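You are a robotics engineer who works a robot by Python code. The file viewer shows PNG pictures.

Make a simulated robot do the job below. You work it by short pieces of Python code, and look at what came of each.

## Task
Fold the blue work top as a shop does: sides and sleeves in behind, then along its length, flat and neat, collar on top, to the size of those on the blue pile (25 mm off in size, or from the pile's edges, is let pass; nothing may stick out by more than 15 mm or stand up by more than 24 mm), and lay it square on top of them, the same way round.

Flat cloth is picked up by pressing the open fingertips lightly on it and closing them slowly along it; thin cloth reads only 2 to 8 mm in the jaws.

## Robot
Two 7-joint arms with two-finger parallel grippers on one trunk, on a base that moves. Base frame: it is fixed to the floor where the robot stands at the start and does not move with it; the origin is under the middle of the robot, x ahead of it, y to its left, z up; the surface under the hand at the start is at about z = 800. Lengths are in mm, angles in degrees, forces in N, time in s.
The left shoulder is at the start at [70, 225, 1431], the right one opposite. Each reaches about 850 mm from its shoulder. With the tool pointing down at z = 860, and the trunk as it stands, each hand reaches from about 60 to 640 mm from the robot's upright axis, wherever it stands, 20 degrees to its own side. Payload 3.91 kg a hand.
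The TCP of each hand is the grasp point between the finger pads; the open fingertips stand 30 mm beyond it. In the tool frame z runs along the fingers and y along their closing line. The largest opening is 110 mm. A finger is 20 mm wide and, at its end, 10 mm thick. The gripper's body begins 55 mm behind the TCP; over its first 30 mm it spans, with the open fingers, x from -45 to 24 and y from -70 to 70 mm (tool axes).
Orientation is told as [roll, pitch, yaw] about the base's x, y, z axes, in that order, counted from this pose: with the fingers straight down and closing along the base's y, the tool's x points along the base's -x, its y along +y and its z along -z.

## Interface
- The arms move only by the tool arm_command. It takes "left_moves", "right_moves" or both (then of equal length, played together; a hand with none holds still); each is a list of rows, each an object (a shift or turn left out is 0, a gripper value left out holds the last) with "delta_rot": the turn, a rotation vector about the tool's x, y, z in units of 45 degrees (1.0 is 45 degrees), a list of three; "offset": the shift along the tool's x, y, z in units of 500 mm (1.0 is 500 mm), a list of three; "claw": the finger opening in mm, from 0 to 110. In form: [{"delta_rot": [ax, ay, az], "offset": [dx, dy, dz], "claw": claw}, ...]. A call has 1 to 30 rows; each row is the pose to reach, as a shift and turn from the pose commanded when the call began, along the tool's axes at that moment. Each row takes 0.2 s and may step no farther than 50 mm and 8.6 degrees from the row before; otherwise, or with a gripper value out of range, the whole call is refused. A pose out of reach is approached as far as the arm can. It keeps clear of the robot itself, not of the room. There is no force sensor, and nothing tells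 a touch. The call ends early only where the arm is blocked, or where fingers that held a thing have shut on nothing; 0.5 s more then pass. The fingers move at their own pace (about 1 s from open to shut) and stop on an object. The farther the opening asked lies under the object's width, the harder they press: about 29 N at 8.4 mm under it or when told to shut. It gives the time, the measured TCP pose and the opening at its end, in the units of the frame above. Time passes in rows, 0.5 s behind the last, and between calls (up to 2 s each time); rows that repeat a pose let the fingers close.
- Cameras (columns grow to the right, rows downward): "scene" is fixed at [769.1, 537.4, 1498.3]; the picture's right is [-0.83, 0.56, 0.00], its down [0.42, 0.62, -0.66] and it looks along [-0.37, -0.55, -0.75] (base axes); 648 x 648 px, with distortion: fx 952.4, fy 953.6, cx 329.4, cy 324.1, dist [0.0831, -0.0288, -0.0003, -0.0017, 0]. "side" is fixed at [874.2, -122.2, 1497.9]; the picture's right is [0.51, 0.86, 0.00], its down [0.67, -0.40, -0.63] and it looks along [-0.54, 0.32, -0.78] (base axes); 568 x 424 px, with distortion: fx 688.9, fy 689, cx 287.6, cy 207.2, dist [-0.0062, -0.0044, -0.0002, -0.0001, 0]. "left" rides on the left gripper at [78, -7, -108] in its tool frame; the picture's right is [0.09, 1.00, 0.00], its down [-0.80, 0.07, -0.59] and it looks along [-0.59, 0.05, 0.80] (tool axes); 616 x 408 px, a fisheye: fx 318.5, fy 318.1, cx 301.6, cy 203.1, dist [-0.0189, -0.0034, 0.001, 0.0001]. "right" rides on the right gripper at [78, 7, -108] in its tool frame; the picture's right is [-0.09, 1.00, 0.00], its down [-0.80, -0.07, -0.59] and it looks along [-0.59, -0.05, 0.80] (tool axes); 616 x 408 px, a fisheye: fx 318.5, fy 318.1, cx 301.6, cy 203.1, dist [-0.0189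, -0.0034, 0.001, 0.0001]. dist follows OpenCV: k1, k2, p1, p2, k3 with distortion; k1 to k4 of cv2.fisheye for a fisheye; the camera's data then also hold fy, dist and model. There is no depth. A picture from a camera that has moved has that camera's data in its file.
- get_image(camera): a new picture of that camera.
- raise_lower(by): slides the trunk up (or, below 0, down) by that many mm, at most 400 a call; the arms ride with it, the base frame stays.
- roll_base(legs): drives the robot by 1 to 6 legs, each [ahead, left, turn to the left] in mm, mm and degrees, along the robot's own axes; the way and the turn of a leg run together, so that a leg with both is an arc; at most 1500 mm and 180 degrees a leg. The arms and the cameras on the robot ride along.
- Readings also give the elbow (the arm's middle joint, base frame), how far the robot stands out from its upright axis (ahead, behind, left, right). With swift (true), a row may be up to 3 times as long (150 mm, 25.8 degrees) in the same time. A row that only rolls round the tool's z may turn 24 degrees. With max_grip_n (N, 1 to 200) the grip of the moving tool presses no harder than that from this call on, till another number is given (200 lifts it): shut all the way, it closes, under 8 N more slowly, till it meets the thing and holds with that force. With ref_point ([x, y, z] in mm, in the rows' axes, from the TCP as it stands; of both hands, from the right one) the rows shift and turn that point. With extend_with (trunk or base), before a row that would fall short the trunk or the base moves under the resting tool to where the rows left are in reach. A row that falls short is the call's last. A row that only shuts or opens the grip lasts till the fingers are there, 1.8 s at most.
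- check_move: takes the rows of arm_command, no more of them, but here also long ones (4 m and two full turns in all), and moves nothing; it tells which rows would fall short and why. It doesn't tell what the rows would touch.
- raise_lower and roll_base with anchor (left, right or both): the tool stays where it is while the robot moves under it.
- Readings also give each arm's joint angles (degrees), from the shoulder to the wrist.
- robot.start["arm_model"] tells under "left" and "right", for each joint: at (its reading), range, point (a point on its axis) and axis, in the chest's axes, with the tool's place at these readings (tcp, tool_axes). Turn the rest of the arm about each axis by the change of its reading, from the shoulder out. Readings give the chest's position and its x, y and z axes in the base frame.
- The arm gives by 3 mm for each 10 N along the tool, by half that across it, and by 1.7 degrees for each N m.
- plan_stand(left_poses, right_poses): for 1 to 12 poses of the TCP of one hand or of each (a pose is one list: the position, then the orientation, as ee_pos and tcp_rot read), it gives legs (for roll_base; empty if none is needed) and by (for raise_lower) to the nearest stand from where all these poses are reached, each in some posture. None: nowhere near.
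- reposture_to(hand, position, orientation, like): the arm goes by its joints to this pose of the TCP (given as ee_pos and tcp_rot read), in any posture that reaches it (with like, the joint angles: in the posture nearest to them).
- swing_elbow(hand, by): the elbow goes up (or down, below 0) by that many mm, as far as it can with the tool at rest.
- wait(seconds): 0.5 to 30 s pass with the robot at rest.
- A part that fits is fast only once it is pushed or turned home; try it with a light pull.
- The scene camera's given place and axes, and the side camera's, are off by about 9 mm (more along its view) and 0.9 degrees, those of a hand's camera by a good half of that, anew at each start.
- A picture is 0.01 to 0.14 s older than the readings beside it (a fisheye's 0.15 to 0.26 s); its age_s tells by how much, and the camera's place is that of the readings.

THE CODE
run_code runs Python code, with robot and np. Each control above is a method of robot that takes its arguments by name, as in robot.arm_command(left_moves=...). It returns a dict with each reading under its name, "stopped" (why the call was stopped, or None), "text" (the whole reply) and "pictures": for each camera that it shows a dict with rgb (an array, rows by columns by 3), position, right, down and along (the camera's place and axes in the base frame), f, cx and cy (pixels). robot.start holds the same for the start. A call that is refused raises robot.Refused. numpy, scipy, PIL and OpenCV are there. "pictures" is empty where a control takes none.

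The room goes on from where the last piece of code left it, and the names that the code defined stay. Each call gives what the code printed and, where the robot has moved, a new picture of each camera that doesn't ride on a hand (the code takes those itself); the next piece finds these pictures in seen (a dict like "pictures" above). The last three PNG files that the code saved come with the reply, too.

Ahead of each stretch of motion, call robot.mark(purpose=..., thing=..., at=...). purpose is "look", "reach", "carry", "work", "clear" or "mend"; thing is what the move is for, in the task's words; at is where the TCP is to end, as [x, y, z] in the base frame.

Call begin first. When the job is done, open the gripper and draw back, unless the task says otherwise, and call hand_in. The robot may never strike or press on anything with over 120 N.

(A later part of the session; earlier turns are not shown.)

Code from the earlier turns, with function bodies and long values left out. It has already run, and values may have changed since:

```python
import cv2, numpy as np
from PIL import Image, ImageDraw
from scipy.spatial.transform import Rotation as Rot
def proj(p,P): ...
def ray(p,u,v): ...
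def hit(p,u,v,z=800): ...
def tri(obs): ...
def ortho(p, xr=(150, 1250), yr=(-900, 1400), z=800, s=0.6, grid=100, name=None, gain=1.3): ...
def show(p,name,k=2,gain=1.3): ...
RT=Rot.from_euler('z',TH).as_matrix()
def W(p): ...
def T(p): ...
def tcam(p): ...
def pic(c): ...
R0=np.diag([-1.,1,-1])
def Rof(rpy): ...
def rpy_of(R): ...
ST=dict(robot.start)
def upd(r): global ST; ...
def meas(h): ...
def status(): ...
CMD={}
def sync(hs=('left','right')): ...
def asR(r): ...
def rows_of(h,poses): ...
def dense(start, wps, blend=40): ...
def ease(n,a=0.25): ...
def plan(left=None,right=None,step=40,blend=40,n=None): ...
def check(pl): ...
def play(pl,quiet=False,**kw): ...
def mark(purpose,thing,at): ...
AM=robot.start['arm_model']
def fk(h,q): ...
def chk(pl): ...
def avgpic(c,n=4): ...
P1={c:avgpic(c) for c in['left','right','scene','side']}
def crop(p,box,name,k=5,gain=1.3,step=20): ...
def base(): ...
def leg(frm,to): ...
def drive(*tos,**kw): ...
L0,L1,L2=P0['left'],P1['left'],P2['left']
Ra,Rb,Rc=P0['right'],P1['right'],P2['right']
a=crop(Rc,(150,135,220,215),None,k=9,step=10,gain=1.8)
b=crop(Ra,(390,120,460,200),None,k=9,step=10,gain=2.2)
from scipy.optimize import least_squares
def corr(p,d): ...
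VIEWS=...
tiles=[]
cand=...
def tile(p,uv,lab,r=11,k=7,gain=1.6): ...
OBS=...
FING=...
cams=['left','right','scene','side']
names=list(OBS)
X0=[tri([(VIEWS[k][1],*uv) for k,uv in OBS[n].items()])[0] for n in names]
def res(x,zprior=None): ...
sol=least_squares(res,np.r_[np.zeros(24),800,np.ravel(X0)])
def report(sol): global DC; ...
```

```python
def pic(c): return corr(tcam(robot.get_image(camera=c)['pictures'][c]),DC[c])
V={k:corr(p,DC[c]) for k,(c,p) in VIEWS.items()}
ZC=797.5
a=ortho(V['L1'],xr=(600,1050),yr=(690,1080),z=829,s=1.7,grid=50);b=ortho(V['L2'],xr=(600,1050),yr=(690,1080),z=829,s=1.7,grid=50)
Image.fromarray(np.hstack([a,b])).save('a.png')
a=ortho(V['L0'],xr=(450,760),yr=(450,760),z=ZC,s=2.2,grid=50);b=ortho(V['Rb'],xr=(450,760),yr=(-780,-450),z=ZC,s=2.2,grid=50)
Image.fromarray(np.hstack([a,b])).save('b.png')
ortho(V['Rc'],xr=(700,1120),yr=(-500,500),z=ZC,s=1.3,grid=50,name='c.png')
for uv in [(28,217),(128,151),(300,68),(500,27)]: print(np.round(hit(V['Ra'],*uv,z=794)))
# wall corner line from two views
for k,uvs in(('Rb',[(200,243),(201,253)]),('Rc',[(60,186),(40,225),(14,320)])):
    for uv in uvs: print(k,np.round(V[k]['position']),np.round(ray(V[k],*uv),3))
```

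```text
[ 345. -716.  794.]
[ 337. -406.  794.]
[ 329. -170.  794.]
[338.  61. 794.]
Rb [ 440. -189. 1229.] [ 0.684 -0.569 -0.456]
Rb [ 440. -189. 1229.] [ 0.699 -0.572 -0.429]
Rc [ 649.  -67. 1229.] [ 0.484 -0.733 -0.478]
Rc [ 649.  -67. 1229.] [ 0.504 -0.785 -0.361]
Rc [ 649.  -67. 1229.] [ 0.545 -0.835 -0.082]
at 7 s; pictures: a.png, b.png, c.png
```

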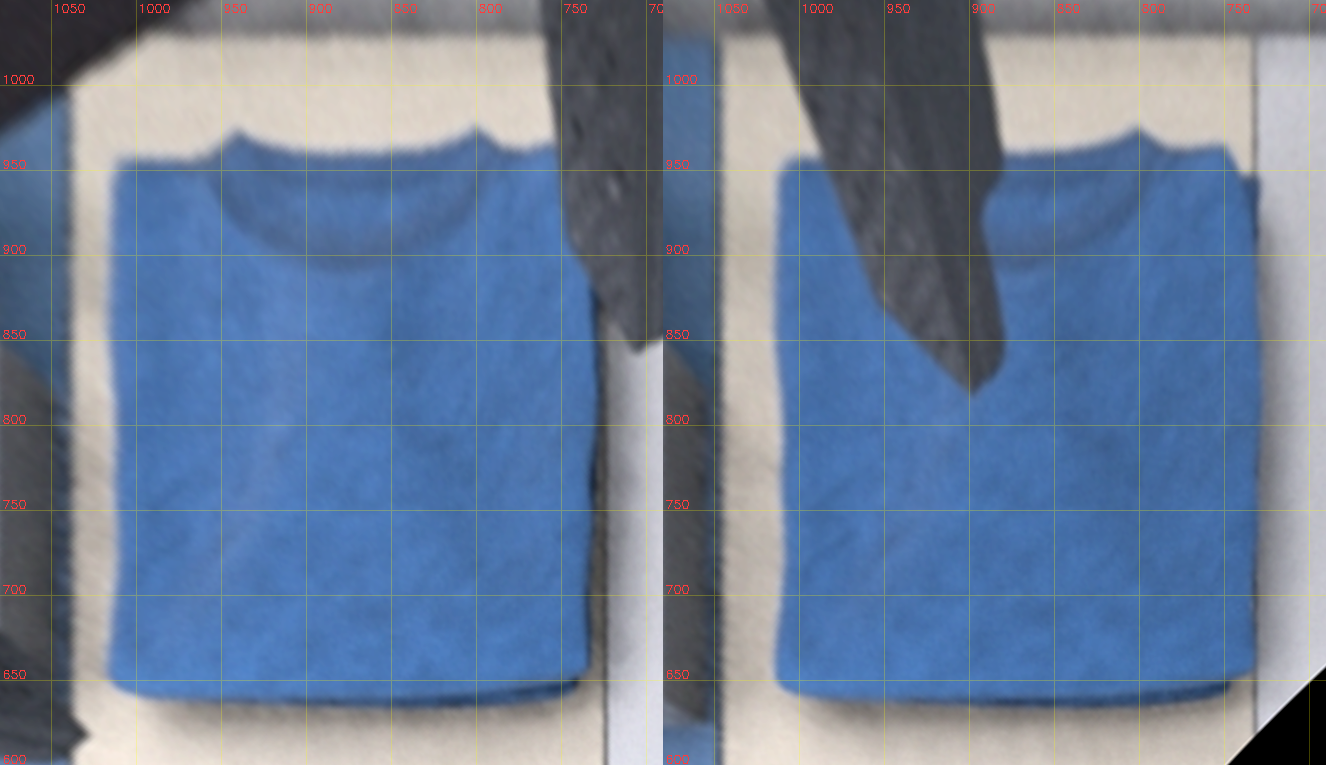

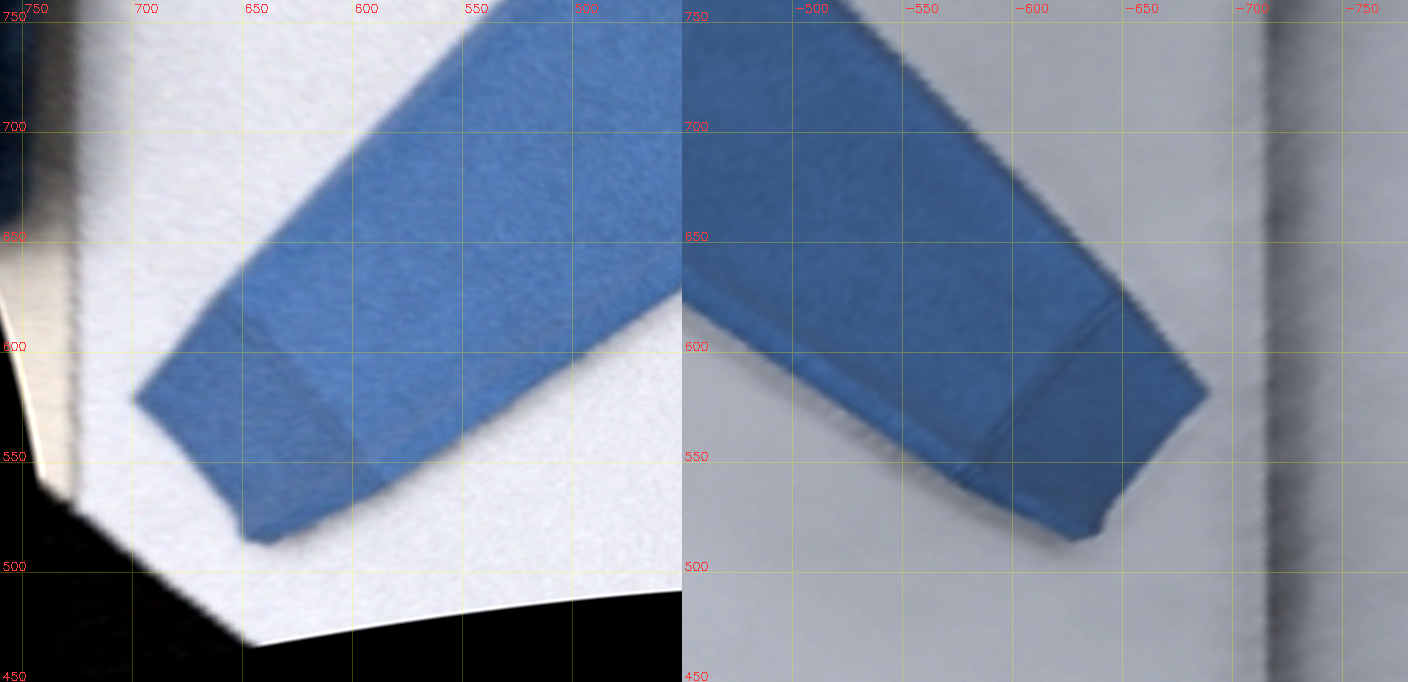

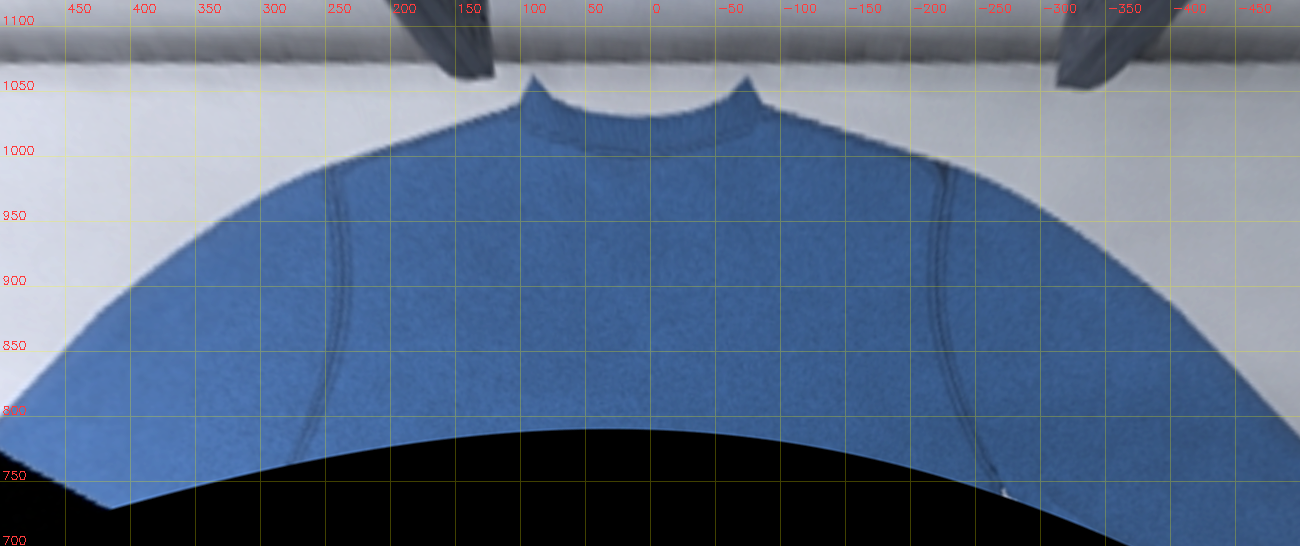

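```python
VC=7.
half=[(360,241),(414,245),(500,278),(743,278),(517,642),(580,691),(884,413),(940,335),(975,283),(993,238),(1040,93),(1062,82),(1040,60),(1030,0)]
poly=np.array([(u,VC+v) for u,v in half]+[(u,VC-v) for u,v in half[::-1]])
from matplotlib.path import Path as MP
```

```text
Traceback (most recent call last):
  File "code16", line 5, in <module>
    from matplotlib.path import Path as MP
ModuleNotFoundError: No module named 'matplotlib'
at 7 s; pictures: none, as the robot has not moved
```

```python
VC=7.
half=[(360,241),(414,245),(500,278),(743,278),(517,642),(580,691),(884,413),(940,335),(975,283),(993,238),(1040,93),(1062,82),(1040,60),(1030,0)]
poly=np.array([(u,VC+v) for u,v in half]+[(u,VC-v) for u,v in half[::-1]])
m=np.zeros((1200,1600),np.uint8);cv2.fillPoly(m,[np.array([(v+800,u) for u,v in poly]).round().astype(np.int32)],1)
uu,vv=np.nonzero(m);pts0=np.c_[uu,vv-800.]
def mirror(P,a,ang):
    d=np.array([np.cos(np.radians(ang)),np.sin(np.radians(ang))]);q=P-a;return a+2*np.outer(q@d,d)-q
def layers(P):
    H=np.histogram2d(P[:,0],P[:,1],bins=[np.arange(340,1080,4),np.arange(-300,320,4)])[0]/16
    return cv2.resize(cv2.applyColorMap(np.clip(H[::-1,::-1]*28,0,255).astype(np.uint8),cv2.COLORMAP_JET)[...,::-1],None,fx=2,fy=2,interpolation=0),H
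rows=[]
for tilt in(2,8,14):
    P=pts0.copy()
    for s in(1,-1):
        a=np.array([743,VC+s*278]);ang=-s*tilt;nrm=np.array([np.sin(np.radians(tilt)),s*np.cos(np.radians(tilt))])
        sel=((pts0-a)@nrm>0)&((pts0[:,0]>743)|(s*(pts0[:,1]-VC)>279));P[sel]=mirror(P[sel],a,ang)
    i1,_=layers(P)
    for s in(1,-1):
        sel=s*(P[:,1]-VC)>141;P[sel]=mirror(P[sel],np.array([0,VC+s*141]),0)
    i2,_=layers(P);sel=P[:,0]>698;P[sel]=mirror(P[sel],np.array([698,0]),90);i3,H=layers(P)
    print(tilt,np.percentile(H[H>.5],[10,50,90,99]));rows.append(np.hstack([i1,i2,i3]))
Image.fromarray(np.vstack(rows)).save('a.png')
def tochest(p,R,st):
    Rb_=Rot.from_euler('z',st[2],degrees=True).as_matrix();c=np.array([st[0],st[1],st[3]])+Rb_@np.array([10.,3,0])
    return Rb_.T@(np.array(p,float)-c),Rb_.T@R,Rb_,c
def ik(h,p,R,st,q0,w=0.02,qref=None,it=60):
    pc,Rc_,Rb_,c=tochest(p,R,st);q=np.array(q0,float);rg=np.array(AM[h]['range'])
    for _ in range(it):
        t,Rr,pts,axs=fk(h,q);e=np.r_[pc-t,Rot.from_matrix(Rc_@Rr.T).as_rotvec()*200]
        J=np.vstack([np.cross(axs,t-pts).T,axs.T*200]);Jp=J.T@np.linalg.inv(J@J.T+25*np.eye(6))
        g=np.zeros(7) if qref is None else np.radians(np.array(qref)-q)*0.3
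        dq=np.degrees(Jp@e+(np.eye(7)-Jp@J)@g);dq*=min(1,15/max(abs(dq).max(),1e-9));q=np.clip(q+dq,rg[:,0]+1,rg[:,1]-1)
        if abs(dq).max()<0.02:break
    t,Rr,pts,axs=fk(h,q);err=np.linalg.norm(np.r_[pc-t,Rot.from_matrix(Rc_@Rr.T).as_rotvec()*200])
    return q,err,(Rb_@pts.T).T+c
def stand(): return list(base())+[ST['chest position'][2]]
print(stand())
for h in('left','right'):
    q,e,pts=ik(h,*meas(h),stand(),ST[h+'_joint angles']);print(np.round(q,1),e)
```

```text
2 [3.     5.0625 7.     8.    ]
8 [3.     5.0625 7.4375 8.125 ]
14 [3.     5.8125 8.     8.125 ]
[np.float64(173.51571832256548), np.float64(4.649246713620517), np.float64(-0.6999999999999993), 1430.7]
[  97.1   67.7 -141.4   12.2  -65.5   43.5   97.8] 0.0003830730692191912
[  25.7   -5.1  -17.2   93.6  -10.9 -103.    28.3] 8.484868368263115e-05
at 7 s; pictures: a.png
```

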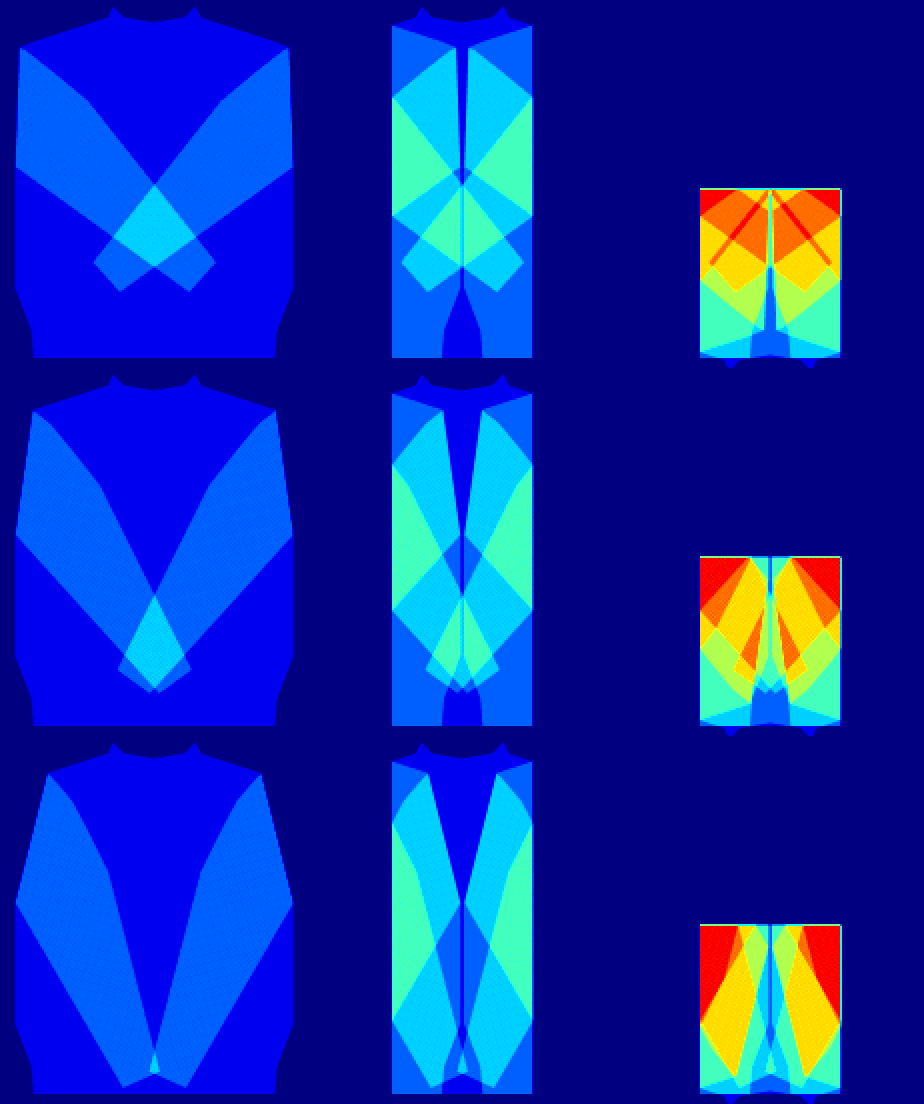

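```python
def emu(pl,st):
    cur=stand();A=Rot.from_euler('z',cur[2]-st[2],degrees=True).as_matrix()
    o=np.array([st[0],st[1],st[3]]);o2=np.array([cur[0],cur[1],cur[3]])
    return {h:[(A@(np.array(p)-o)+o2,A@R,c) for p,R,c in v] for h,v in pl.items()}
def Rt(yaw,pitch=0,roll=0):
    # yaw about z, then pitch about the closing axis (neg = fingers to the front), then roll about the tool's x (pos = fingers to the hand's left)
    return Rot.from_euler('ZYX',[yaw,pitch,roll],degrees=True).as_matrix()@R0
def tip(p,R,c=None): return (np.array(p,float)-30*R[:,2],R,c)
ZT=795.
def sleeve_path(s,tilt=4):
    # s=+1 left
    g=np.array([575.,VC+s*632]);a=np.array([743,VC+s*278]);e=mirror(g[None],a,-s*tilt)[0]
    y0=s*38;y1=-2*s*tilt-y0;w=[]
    for f,h,ro in[(0.03,35,0),(0.17,125,0),(0.33,210,0),(0.5,250,5),(0.67,210,12),(0.83,125,24),(0.97,35,35),(1,18,38)]:
        p=g+(e-g)*f;w.append(tip((p[0],p[1],ZT+h),Rt(y0+(y1-y0)*f,0,s*ro)))
    return g,e,w
for s,h in((1,'left'),(-1,'right')):
    g,e,w=sleeve_path(s);print(g,e)
    w=[tip((560,VC+s*650,ZT+100),Rt(s*38)),tip((560,VC+s*650,ZT),Rt(s*38))]+w
    for cz in(1431,1350):
        st=stand();st[3]=cz
        print(h,cz,chk(emu({h:w},st)))
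        q=np.array([60,50,-60,60,-50,-40,60.]) if s>0 else np.array([60,50,60,60,-50,-40,-60.])
        for p,R,c in w[1::2]:
            q,er,pts=ik(h,p,R,st,q);print('   ',np.round(q),round(er,1),np.round(pts[3]))
```

```text
[575. 639.] [527.36768671 -42.17381537]
left 1431 left hand would fall short: row 2, 9, 10 (row 2: the arm is stretched; short by 9.0 mm and 0.0 degrees; the last pose is in reach with the trunk moved by -50.0 mm; with extend_with the robot looks for a place from which the rows are in reach)
    [  36.   41. -140.    3.    1.   50.  165.] 14.6 [ 382.  416. 1235.]
    [ -65.  -22. -146.    3.   83.    0.  171.] 1073.5 [  -5.  110. 1330.]
    [ -65.  -22. -146.    3.   83.    0.  171.] 939.0 [  -5.  110. 1330.]
    [ -65.  -22. -146.    3.   79.    2.  171.] 905.6 [  -5.  110. 1330.]
    [ -65.  -22. -146.    3.   75.    3.  171.] 940.8 [  -5.  110. 1330.]
left 1350 left hand would fall short: row 9, 10 (row 9: the arm would meet the other arm; short by 108.0 mm and 13.0 degrees; another posture of the arm reaches the last pose; with extend_with the robot looks for a place from which the rows are in reach)
    [ 48.  50. -71.   9. -62.  10.  86.] 0.0 [ 412.  446. 1217.]
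    [ 13.  77. -26.  84. -76. -11. 112.] 0.0 [ 290.  520. 1283.]
    [ 110.   67. -116.  126.  -83.   -1.  143.] 4.6 [ 381.  498. 1389.]
    [  89.   -1. -122.  104.  -83.  -15.  167.] 0.1 [ 551.  204. 1335.]
    [  55.  -22. -124.   53.  -83.  -41.  147.] 57.1 [ 467.  100. 1186.]
[ 575. -625.] [527.36768671  56.17381537]
right 1431 right hand would fall short: row 1, 2, 5, 6, 7, 8, 9, 10 (row 1: the arm would meet the robot's body; short by 455.0 mm and 30.0 degrees; the last pose is in reach with the trunk moved by -50.0 mm; with extend_with the robot looks for a place from which the rows are in reach)
    [ 27.  32.  45.  19.  -1. -60. -14.] 17.4 [ 368. -392. 1217.]
    [  7.   7.  42.  83.  -5. -93. -14.] 0.0 [ 299. -268. 1139.]
    [  -9.   -2.   11.  124.  -13. -114.   -4.] 0.1 [ 220. -214. 1132.]
    [  10.   16.  -56.   99.  -24. -101.   47.] 0.0 [ 309. -289. 1145.]
    [ 28. -10. -95.  52. -20. -87.  61.] 0.0 [ 382. -151. 1172.]
right 1350 right hand would fall short: row 1, 2, 3, 4, 5, 6, 7, 8 (row 1: the arm would meet the robot's body; short by 519.0 mm and 35.0 degrees; another posture of the arm reaches the last pose; with extend_with the robot looks for a place from which the rows are in reach)
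    [ 22.  25.  48.  46.   6. -78. -21.] 0.0 [ 357. -361. 1108.]
    [   8.    9.   39.   94.    6. -106.  -22.] 0.0 [ 302. -278. 1060.]
    [  -1.    5.    6.  131.   -0. -114.  -11.] 77.1 [ 263. -247. 1051.]
    [   8.   15.  -52.  111.  -18. -113.   35.] 0.0 [ 301. -282. 1061.]
    [  27.   -2.  -86.   73.  -22. -101.   56.] 0.0 [ 383. -189. 1084.]
at 7 s; pictures: scene, side
```

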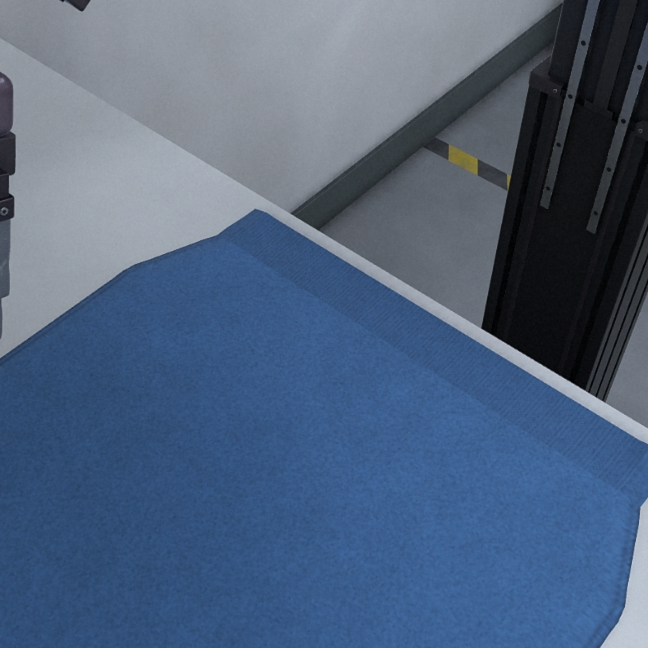

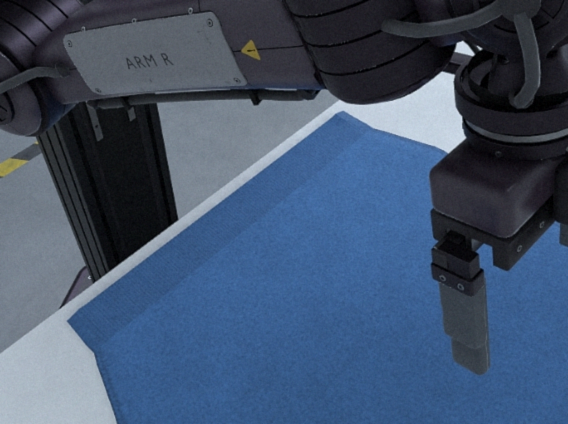

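```python
def rod(a,t):
    K=np.array([[0,-a[2],a[1]],[a[2],0,-a[0]],[-a[1],a[0],0]]);return np.eye(3)+np.sin(t)*K+(1-np.cos(t))*K@K
_AM={h:(np.array(AM[h]['axis'])/np.linalg.norm(AM[h]['axis'],axis=1)[:,None],np.array(AM[h]['point']),np.array(AM[h]['at']),np.array(AM[h]['tcp']),np.array(AM[h]['tool_axes']).T) for h in AM}
def fk(h,q):
    A,Pn,at,tc,ta=_AM[h];R=np.eye(3);t=np.zeros(3);pts=np.zeros((7,3));axs=np.zeros((7,3))
    for i in range(7):
        pts[i]=R@Pn[i]+t;axs[i]=R@A[i];Ri=rod(A[i],np.radians(q[i]-at[i]));t=R@(Pn[i]-Ri@Pn[i])+t;R=R@Ri
    return R@tc+t,R@ta,pts,axs
def sleeve_path(s,tilt=4,y0=None):
    g=np.array([575.,VC+s*632]);a=np.array([743,VC+s*278]);e=mirror(g[None],a,-s*tilt)[0]
    y0=s*38 if y0 is None else y0;y1=-2*s*tilt-y0;w=[]
    for f,h,pi,ro in[(0.03,35,-3,0),(0.17,125,-15,0),(0.33,200,-28,0),(0.5,235,-35,0),(0.67,200,-30,3),(0.83,125,-22,10),(0.97,35,-14,18),(1,16,-12,20)]:
        p=g+(e-g)*f;w.append(tip((p[0],p[1],ZT+h),Rt(y0+(y1-y0)*f,pi,s*ro)))
    return g,e,w
gl,el,wl=sleeve_path(1);gr,er,wr=sleeve_path(-1,y0=-48)
preL=[tip((540,700,ZT+200),Rt(42,-5)),tip((560,657,ZT+100),Rt(38)),tip((560,657,ZT),Rt(38))]
preR=[tip((600,-330,ZT+160),Rt(-25,-22)),tip((560,-620,ZT+80),Rt(-48,-10)),tip((560,-640,ZT),Rt(-48,-8))]
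for cz in(1400,1370,1340):
    st=stand();st[3]=cz
    print(cz,chk(emu({'left':preL+wl+[preL[1]]*0,'right':preR+[preR[-1]]*8},st)))
    print(cz,chk(emu({'left':preL+[preL[-1]]*8,'right':preR+wr},st)))
```

```text
1400 every row is in reach
1400 right hand would fall short: row 6, 7, 8, 9 (row 6: the arm would meet the robot's body; short by 44.0 mm and 7.0 degrees; another posture of the arm reaches the last pose; with extend_with the robot looks for a place from which the rows are in reach)
1370 every row is in reach
1370 right hand would fall short: row 6, 7, 8, 9, 10, 11 (row 6: the arm would meet the robot's body; short by 85.0 mm and 14.0 degrees; another posture of the arm reaches the last pose; with extend_with the robot looks for a place from which the rows are in reach)
1340 left hand would fall short: row 7, 8, 9, 10, 11 (row 7: joint 3, 4 at its end (1 is at the shoulder); short by 17.0 mm and 2.0 degrees; another posture of the arm reaches the last pose; with extend_with the robot looks for a place from which the rows are in reach)
1340 right hand would fall short: row 6, 9, 10, 11 (row 6: the arm would meet the robot's body; short by 85.0 mm and 14.0 degrees; another posture of the arm reaches the last pose; with extend_with the robot looks for a place from which the rows are in reach)
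at 7 s; pictures: scene, side
```

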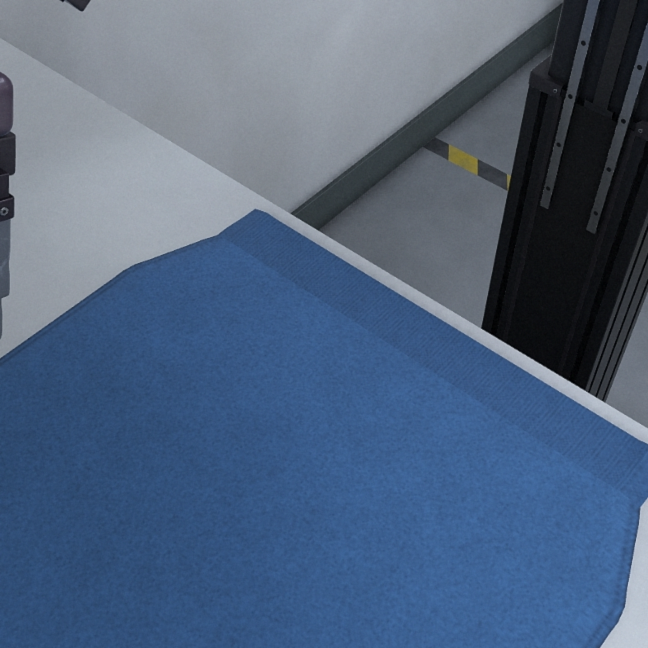

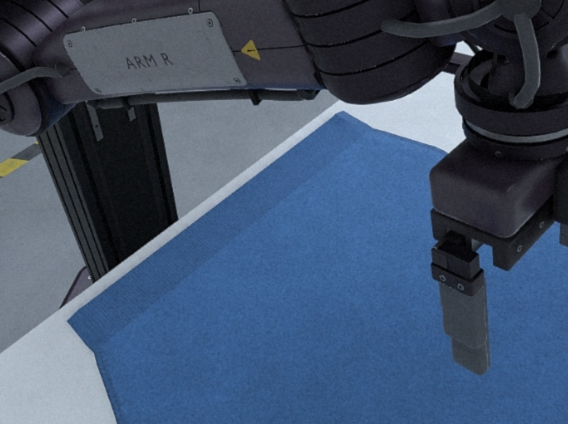

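```python
st=stand();st[3]=1396
tgt=tip((590,-480,ZT+150),Rt(-40,-10))
for qref in([40,35,-50,80,-40,-55,50],[60,45,-70,70,-50,-45,70],[70,55,-90,70,-65,-20,90]):
    q,er,pts=ik('right',tgt[0],tgt[1],st,qref,qref=qref);print(np.round(q),round(er,2),np.round(pts[3]))
    q0=np.array(ST['right_joint angles']);_,_,Rb_,c=tochest(tgt[0],tgt[1],st)
    print('  path',[np.round(Rb_@fk('right',q0+(q-q0)*f)[0]+c).tolist() for f in(.25,.5,.75)])
    qq=q
    for p,R,_ in preR[1:]+wr:
        qq,er,pts=ik('right',p,R,st,qq);print('      ',np.round(qq),round(er,1),np.round(pts[3]))
```

```text
[ 21.  77. -40.  93. -64. -21. 135.] 0.09 [ 286. -510. 1326.]
  path [[790.0, -166.0, 1079.0], [779.0, -251.0, 1029.0], [710.0, -355.0, 981.0]]
       [ 18.  73. -43.  64. -53.  -9. 118.] 0.0 [ 288. -503. 1303.]
       [ 29.  55. -48.  30. -49.  -6.  98.] 0.0 [ 346. -458. 1241.]
       [ 31.  58. -47.  40. -59.  -9. 102.] 0.0 [ 343. -469. 1258.]
       [  8.  85. -41.  96. -45. -17. 123.] 0.0 [ 263. -518. 1359.]
       [  3. 102. -45. 126. -24. -29. 120.] 0.0 [ 254. -517. 1443.]
       [  1. 100. -45. 140. -14. -38. 102.] 0.0 [ 256. -519. 1432.]
       [  4.  66. -41. 136. -41. -53.  90.] 0.0 [ 268. -490. 1264.]
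       [ 14.  39. -60. 118. -38. -70.  69.] 0.0 [ 314. -398. 1163.]
       [ 28.  18. -86.  92. -25. -72.  58.] 0.0 [ 386. -297. 1141.]
       [ 30.  12. -90.  84. -23. -72.  57.] 0.0 [ 395. -267. 1139.]
[ 46.  80. -71.  94. -60. -16. 139.] 0.07 [ 298. -513. 1352.]
  path [[807.0, -127.0, 1118.0], [807.0, -194.0, 1070.0], [737.0, -321.0, 1002.0]]
       [ 40.  76. -75.  66. -46.  -2. 126.] 0.0 [ 305. -508. 1330.]
       [ 39.  58. -79.  35. -42.   8. 117.] 0.0 [ 357. -466. 1263.]
       [ 45.  62. -79.  44. -52.   5. 117.] 0.0 [ 357. -477. 1286.]
       [ 40.  86. -76.  97. -43. -16. 125.] 0.0 [ 271. -519. 1370.]
       [ 39.  98. -77. 126. -29. -31. 117.] 0.0 [ 231. -520. 1417.]
       [ 37.  97. -78. 140. -18. -39. 100.] 0.0 [ 236. -520. 1411.]
       [ 38.  72. -77. 136. -36. -51.  99.] 0.0 [ 315. -500. 1311.]
       [ 37.  41. -81. 117. -51. -64.  97.] 0.0 [ 392. -402. 1206.]
       [ 39.  15. -95.  89. -44. -67.  84.] 0.0 [ 431. -280. 1167.]
       [ 39.   9. -98.  82. -42. -67.  82.] 0.0 [ 434. -248. 1163.]
[ 62.  81. -90.  95. -57. -14. 141.] 0.06 [ 304. -514. 1364.]
  path [[814.0, -101.0, 1142.0], [818.0, -162.0, 1093.0], [751.0, -309.0, 1015.0]]
       [ 55.  77. -95.  66. -43.   1. 131.] 0.0 [ 314. -508. 1343.]
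       [ 47.  59. -99.  38. -35.  14. 129.] 0.0 [ 366. -469. 1277.]
       [  55.   63. -100.   47.  -45.   12.  126.] 0.0 [ 368. -479. 1304.]
       [ 60.  86. -97.  97. -42. -15. 126.] 0.0 [ 275. -519. 1375.]
       [ 60.  98. -96. 126. -31. -31. 115.] 0.0 [ 221. -520. 1405.]
       [ 58.  97. -98. 140. -20. -39.  98.] 0.0 [ 227. -520. 1402.]
       [ 58.  72. -98. 136. -34. -50. 103.] 0.0 [ 337. -500. 1334.]
       [ 53.  38. -98. 117. -53. -59. 111.] 0.0 [ 442. -392. 1246.]
       [  49.   10. -105.   88.  -52.  -61.  102.] 0.0 [ 467. -258. 1195.]
       [  47.    4. -107.   80.  -51.  -60.   99.] 0.0 [ 464. -225. 1189.]
at 7 s; pictures: none, as the robot has not moved
```

```python
def reposture(h,p,R,like):
    r=robot.reposture_to(hand=h,position=[float(x) for x in W(p)],orientation=[float(x) for x in rpy_of(RT@R)],like=[float(x) for x in like]);upd(r);sync([h]);status();return r
def trunk(by,**kw):
    r=robot.raise_lower(by=float(by),**kw);upd(r);sync();status();return r
mark('reach','right cuff of the blue work top',tgt[0])
trunk(-35)
q,er,pts=ik('right',tgt[0],tgt[1],stand(),[35,60,-55,90,-55,-40,110]);print(np.round(q))
reposture('right',tgt[0],tgt[1],q)
P3={c:pic(c) for c in['right']}
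show(P3['right'],'a.png')
ortho(P3['right'],xr=(400,900),yr=(-850,-250),z=ZC,s=1.6,grid=50,name='b.png')
```

```text
left [ 515.   827.6 1146.4] [  0.2 -12.   49.3] grip 110.0 q [96.3, 67.7, -129.4, 8.7, -72.3, 34.4, 89.3] elbow [ 381.  502. 1397.]
right [ 752.1  -75.3 1116.4] [  0.1 -18.   -0.7] grip 110.0 q [25.6, -5.1, -16.3, 94.6, -11.0, -103.3, 27.7] elbow [ 389. -188. 1135.]
t 8.0 base [173.4   4.7] -0.6 chest z 1395.4 stopped None
[ 25.  78. -46.  94. -63. -20. 136.]
left [ 514.4  825.7 1145.8] [  0.2 -12.   49.3] grip 110.0 q [95.9, 67.8, -129.8, 9.1, -71.7, 35.0, 90.1] elbow [ 380.  502. 1397.]
right [ 586.2 -476.9  974.9] [  0.   -9.8 -40.1] grip 110.0 q [23.8, 77.4, -43.8, 93.1, -64.0, -19.6, 135.4] elbow [ 283. -509. 1330.]
t 11.9 base [173.4   4.6] -0.6 chest z 1396.1 stopped None
at 12 s; pictures: scene, side, a.png, b.png
```

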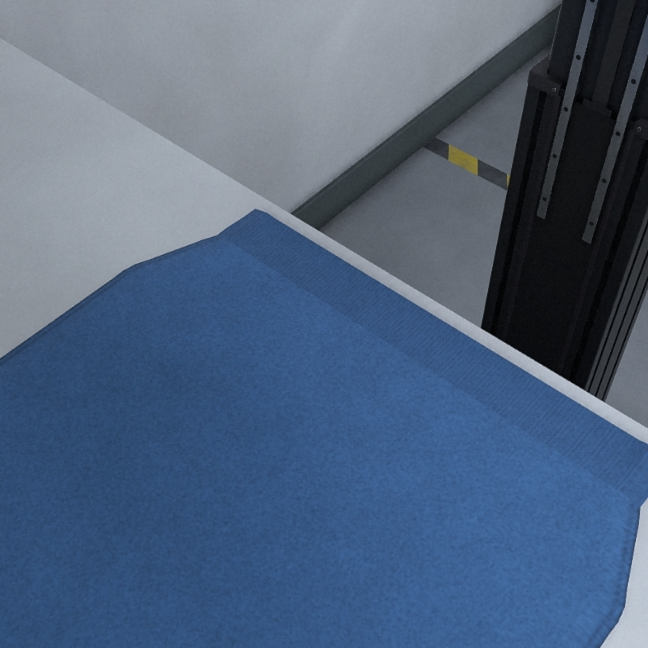

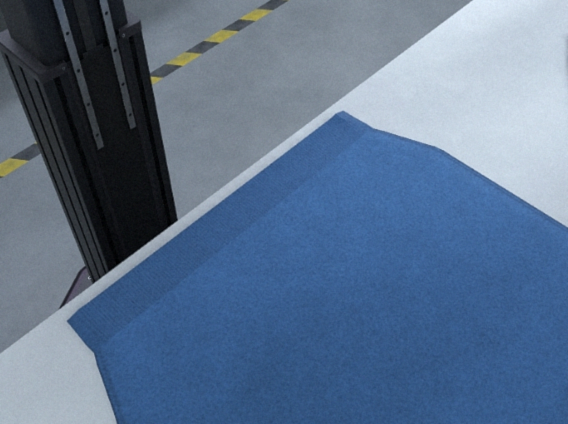

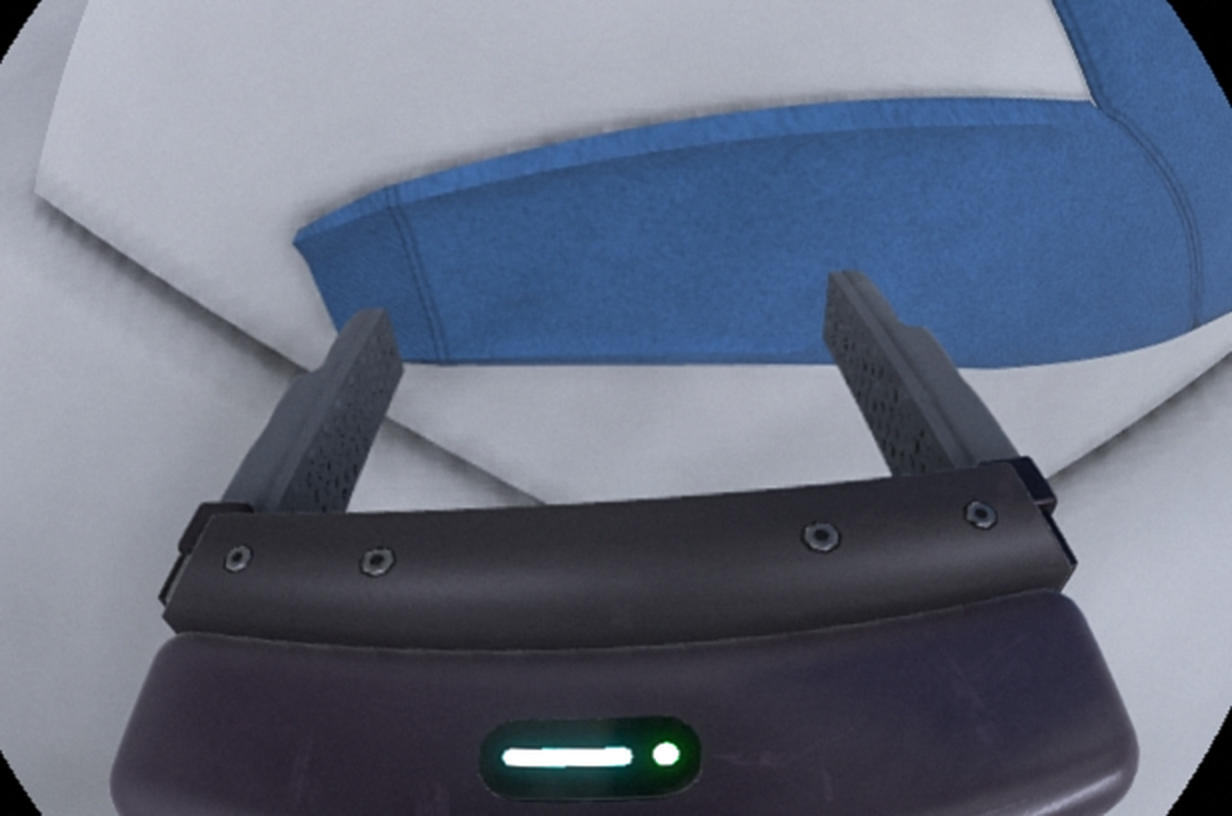

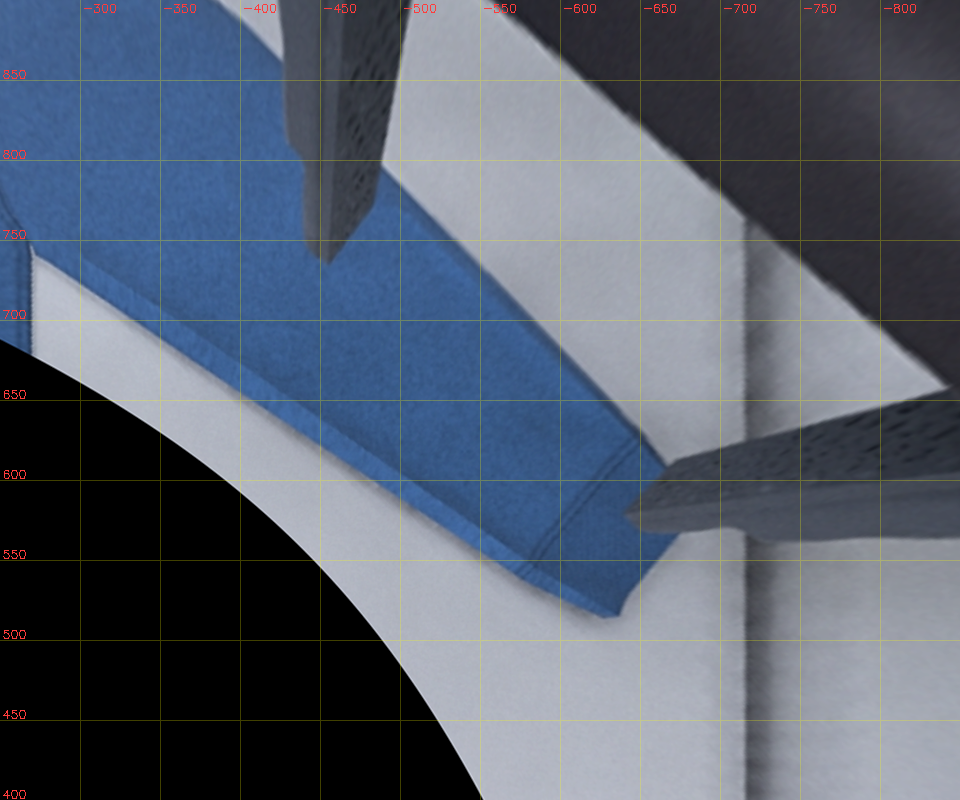

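```python
GL=np.array([571.5,644]);GR=np.array([572,-632.])
RL=Rt(38);RR=Rt(-44,-5)
pl=plan(left=[tip((560,690,ZT+130),Rt(40,-3),66),tip((*GL,ZT+60),RL,60),tip((*GL,ZT+12),RL,60)],
        right=[tip((575,-600,ZT+100),Rt(-43,-7),66),tip((*GR,ZT+55),RR,60),tip((*GR,ZT+12),RR,60)],step=35,blend=25)
print(len(pl['left']),chk(pl))
mark('reach','cuffs of the blue work top',(*GL,ZT+42))
play(pl)
def tips():
    for h in('left','right'):
        p,R=meas(h);print(h,'tip',np.round(p+30*R[:,2],1),'cmd err',np.round(p-CMD[h][0],1),'grip',ST[h+'_grip_width'])
tips()
P4={c:pic(c) for c in['left','right']}
show(P4['left'],'a.png');show(P4['right'],'b.png')
```

```text
14 every row is in reach
left [569.1 640.7 837.7] [ 0.  -0.2 38.1] grip 61.0 q [53.7, 54.2, -113.7, 29.4, -38.5, 29.5, 123.6] elbow [ 400.  462. 1277.]
right [ 570.3 -630.9  837.1] [  0.   -5.5 -43.8] grip 60.0 q [36.6, 52.4, -52.2, 23.7, -54.1, -4.3, 92.2] elbow [ 366. -448. 1247.]
t 15.9 base [173.4   4.6] -0.6 chest z 1396.3 stopped None
left tip [569.2 640.8 807.7] cmd err [-2.4 -3.3  0.7] grip 61.0
right tip [ 572.4 -632.9  807.2] cmd err [ 0.2 -0.7  0.2] grip 60.0
at 16 s; pictures: scene, side, a.png, b.png
```

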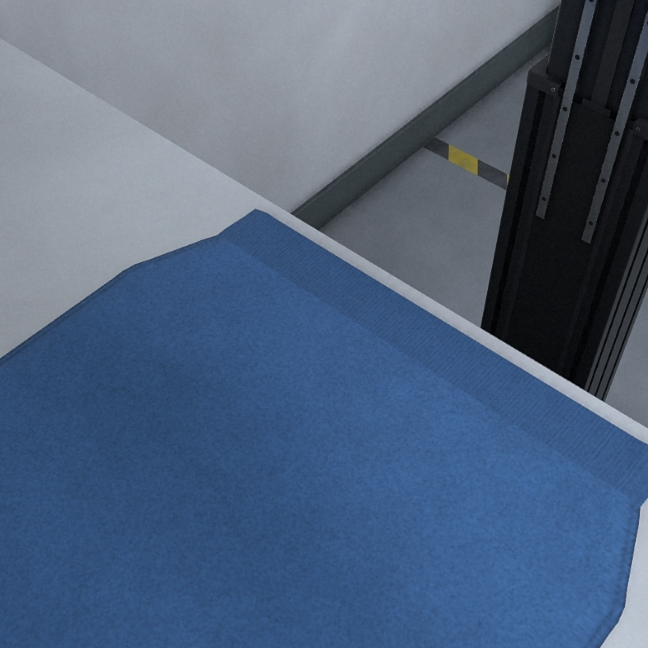

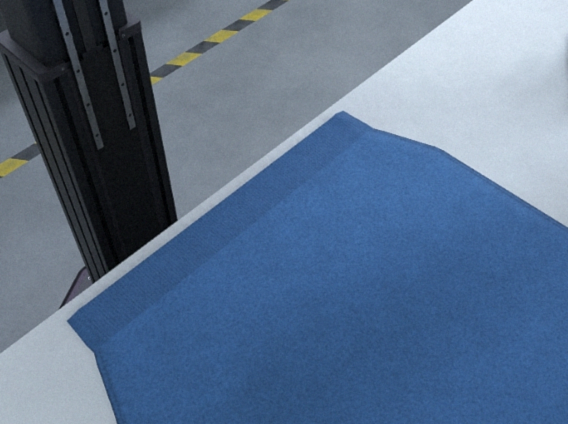

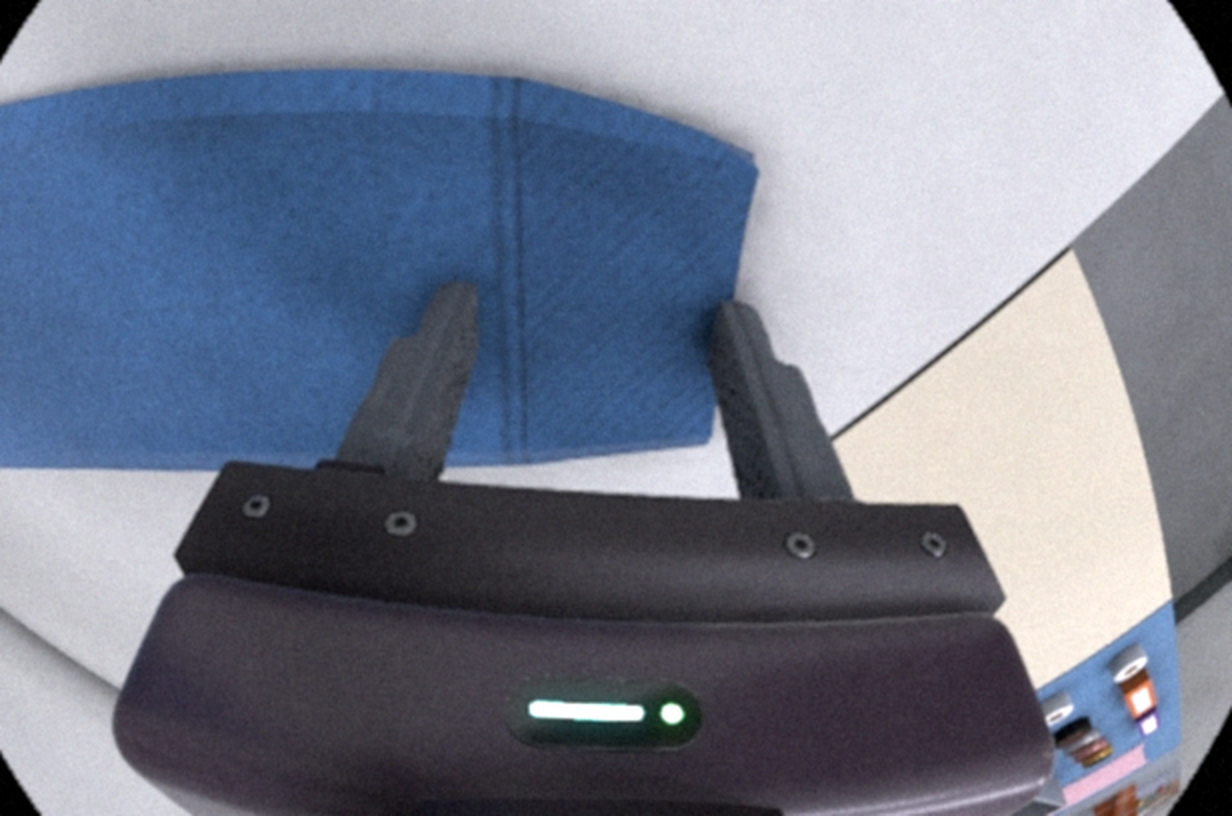

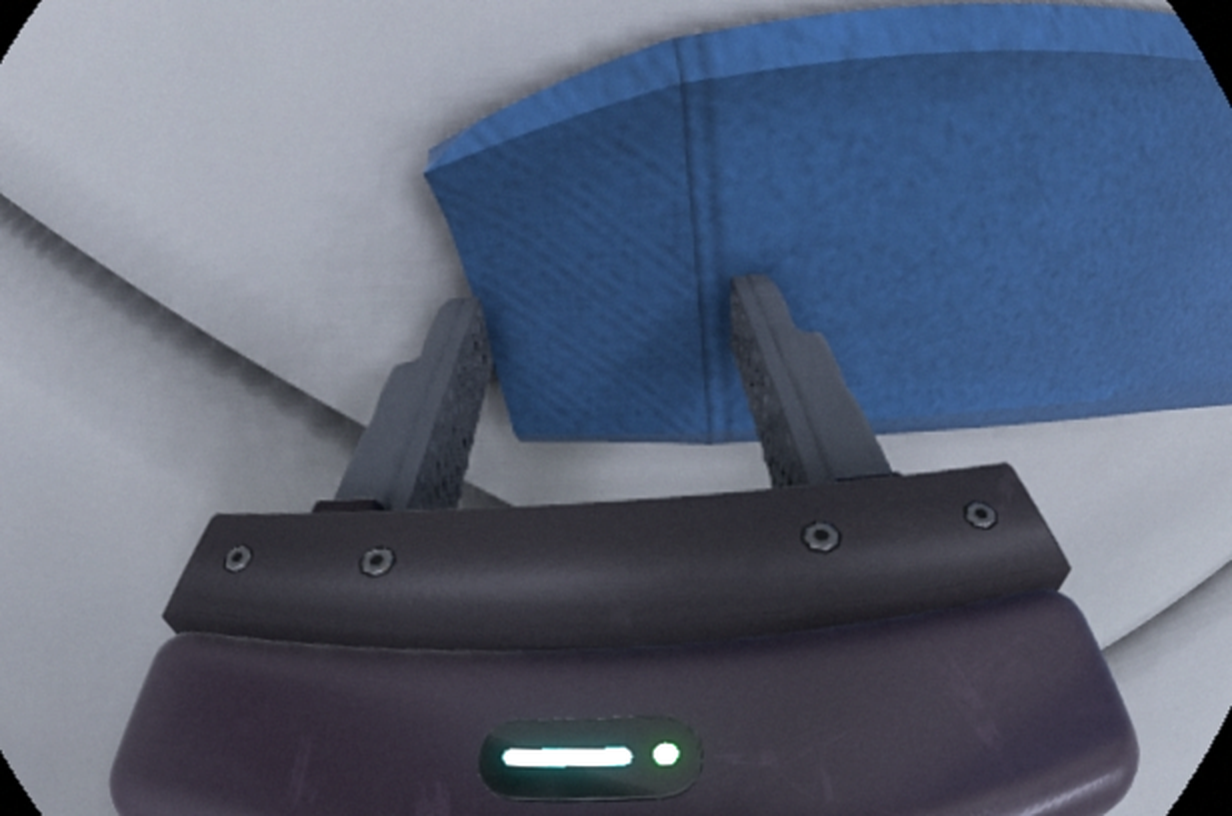

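```python
print('L outer',tri([(P4['left'],354.5,220.5),(V['L0'],600.2,71.3),(V['L1'],274.3,19)]))
print('R outer',tri([(P4['right'],258,219.5),(V['Rb'],79,119.5)]))
print('R inner top',tri([(P4['right'],212.5,87),(P3['right'],146.5,121.5),(V['Rb'],73.5,86.5)]))
print('R seam lo',tri([(P4['right'],338.5,19.5),(P3['right'],193,93.5)]))
print('R seam hi',tri([(P4['right'],354.5,221.5),(P3['right'],220,182)]))
a=ortho(P4['left'],xr=(480,700),yr=(540,760),z=ZC,s=3,grid=50);b=ortho(P4['right'],xr=(480,700),yr=(-750,-530),z=ZC,s=3,grid=50)
Image.fromarray(np.hstack([a,b])).save('a.png')
```

```text
L outer (array([579.21923027, 696.81440974, 800.63190667]), [array([-1.1, -0.2]), array([0.3, 1. ]), array([ 1. , -0.9])])
R outer (array([ 581.46525719, -685.80038601,  801.47766607]), [array([-0.3, -1.4]), array([-0. ,  0.5])])
R inner top (array([ 516.69980561, -629.53530376,  805.84022691]), [array([ 1.6, -0. ]), array([0.3, 0.4]), array([-0.4, -0.3])])
R seam lo (array([ 538.77601911, -573.09378878,  801.6139493 ]), [array([0.2, 0.3]), array([-0.1, -0.1])])
R seam hi (array([ 624.95076085, -647.56164584,  804.19494567]), [array([ 0.1, -1.3]), array([-0.1,  0.7])])
at 16 s; pictures: a.png
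```

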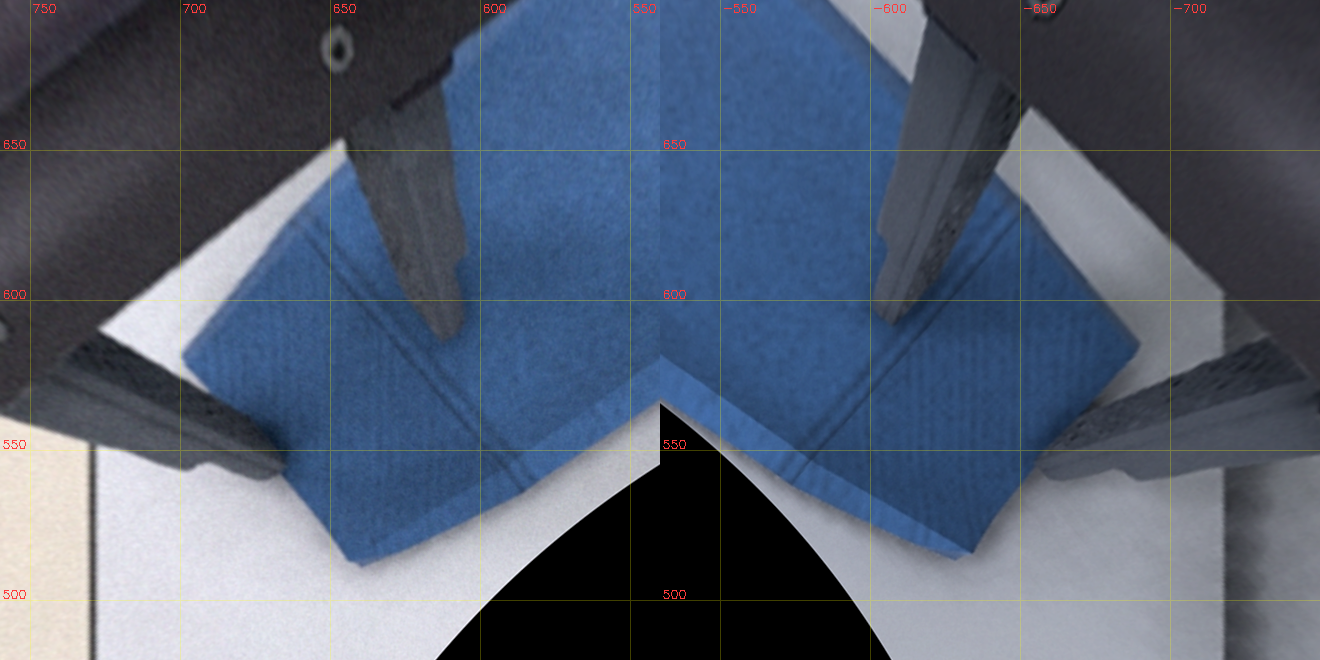

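```python
sync()
GL=np.array([573.5,638.5]);GR=np.array([574.5,-628.5])
pl=plan(left=[tip((*GL,803),RL),tip((*GL,798),RL)],right=[tip((*GR,803),RR),tip((*GR,798.5),RR)],n=3,blend=2)
play(pl,quiet=True);tips();print(ST['chest position'])
```

```text
left tip [572.6 640.  802.4] cmd err [-0.7  1.4  4.4] grip 59.7
right tip [ 573.9 -630.2  803.1] cmd err [-0.6 -1.7  4.6] grip 60.0
[168.8, 52.5, 1396.7]
at 17 s; pictures: scene, side
```

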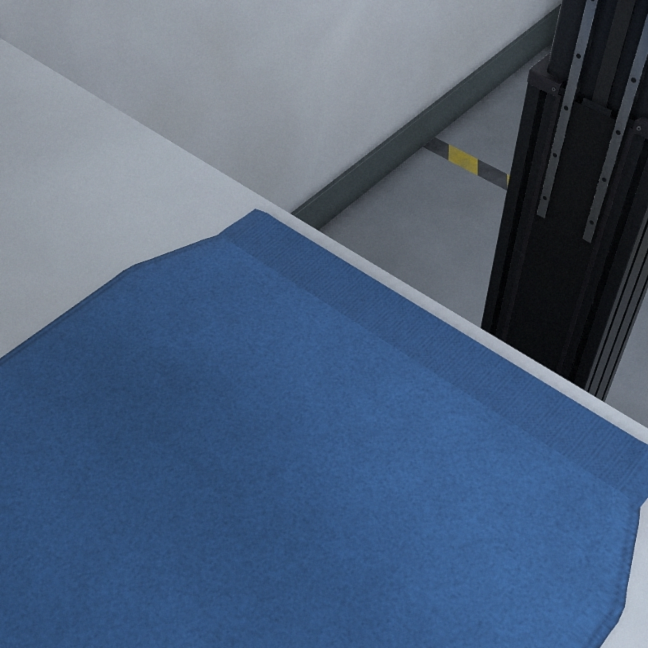

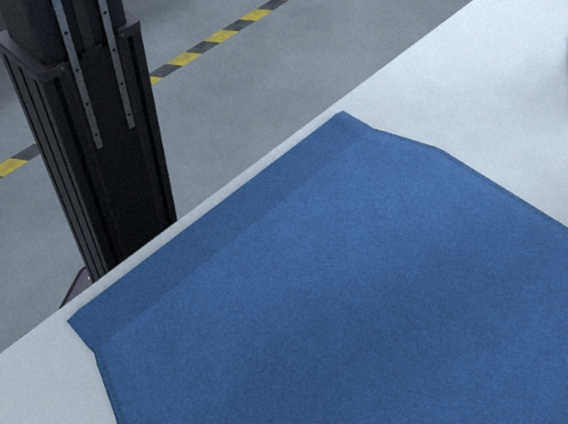

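```python
ZT=800.;ZC=802.5
def pinch(spec,n=10,dz=0,hold=2):
    # spec: hand -> side (+1: the +y finger stays, -1: the -y finger stays, 0: both move)
    pl={}
    for h,sd in spec.items():
        p,R,c=CMD[h];y=R[:,1].copy();seq=[]
        for i in range(1,n+1):
            ci=c*(1-i/n);seq.append((p+sd*y*(c-max(ci,5))/2+np.array([0,0,dz*min(1,i/2)]),R,ci))
        seq+= [seq[-1]]*hold;pl[h]=seq
    return pl
mark('work','cuffs of the blue work top',(590,617,830))
play(pinch({'left':-1,'right':1},dz=1.7),quiet=True);tips()
P5={c:pic(c) for c in['left','right']}
show(P5['left'],'a.png');show(P5['right'],'b.png')
```

```text
left tip [589.5 619.3 802.4] cmd err [-0.8  2.5  2.7] grip 4.2
right tip [ 591.7 -610.9  803.2] cmd err [-1.6 -2.   3. ] grip 7.3
at 24 s; pictures: scene, side, a.png, b.png
```

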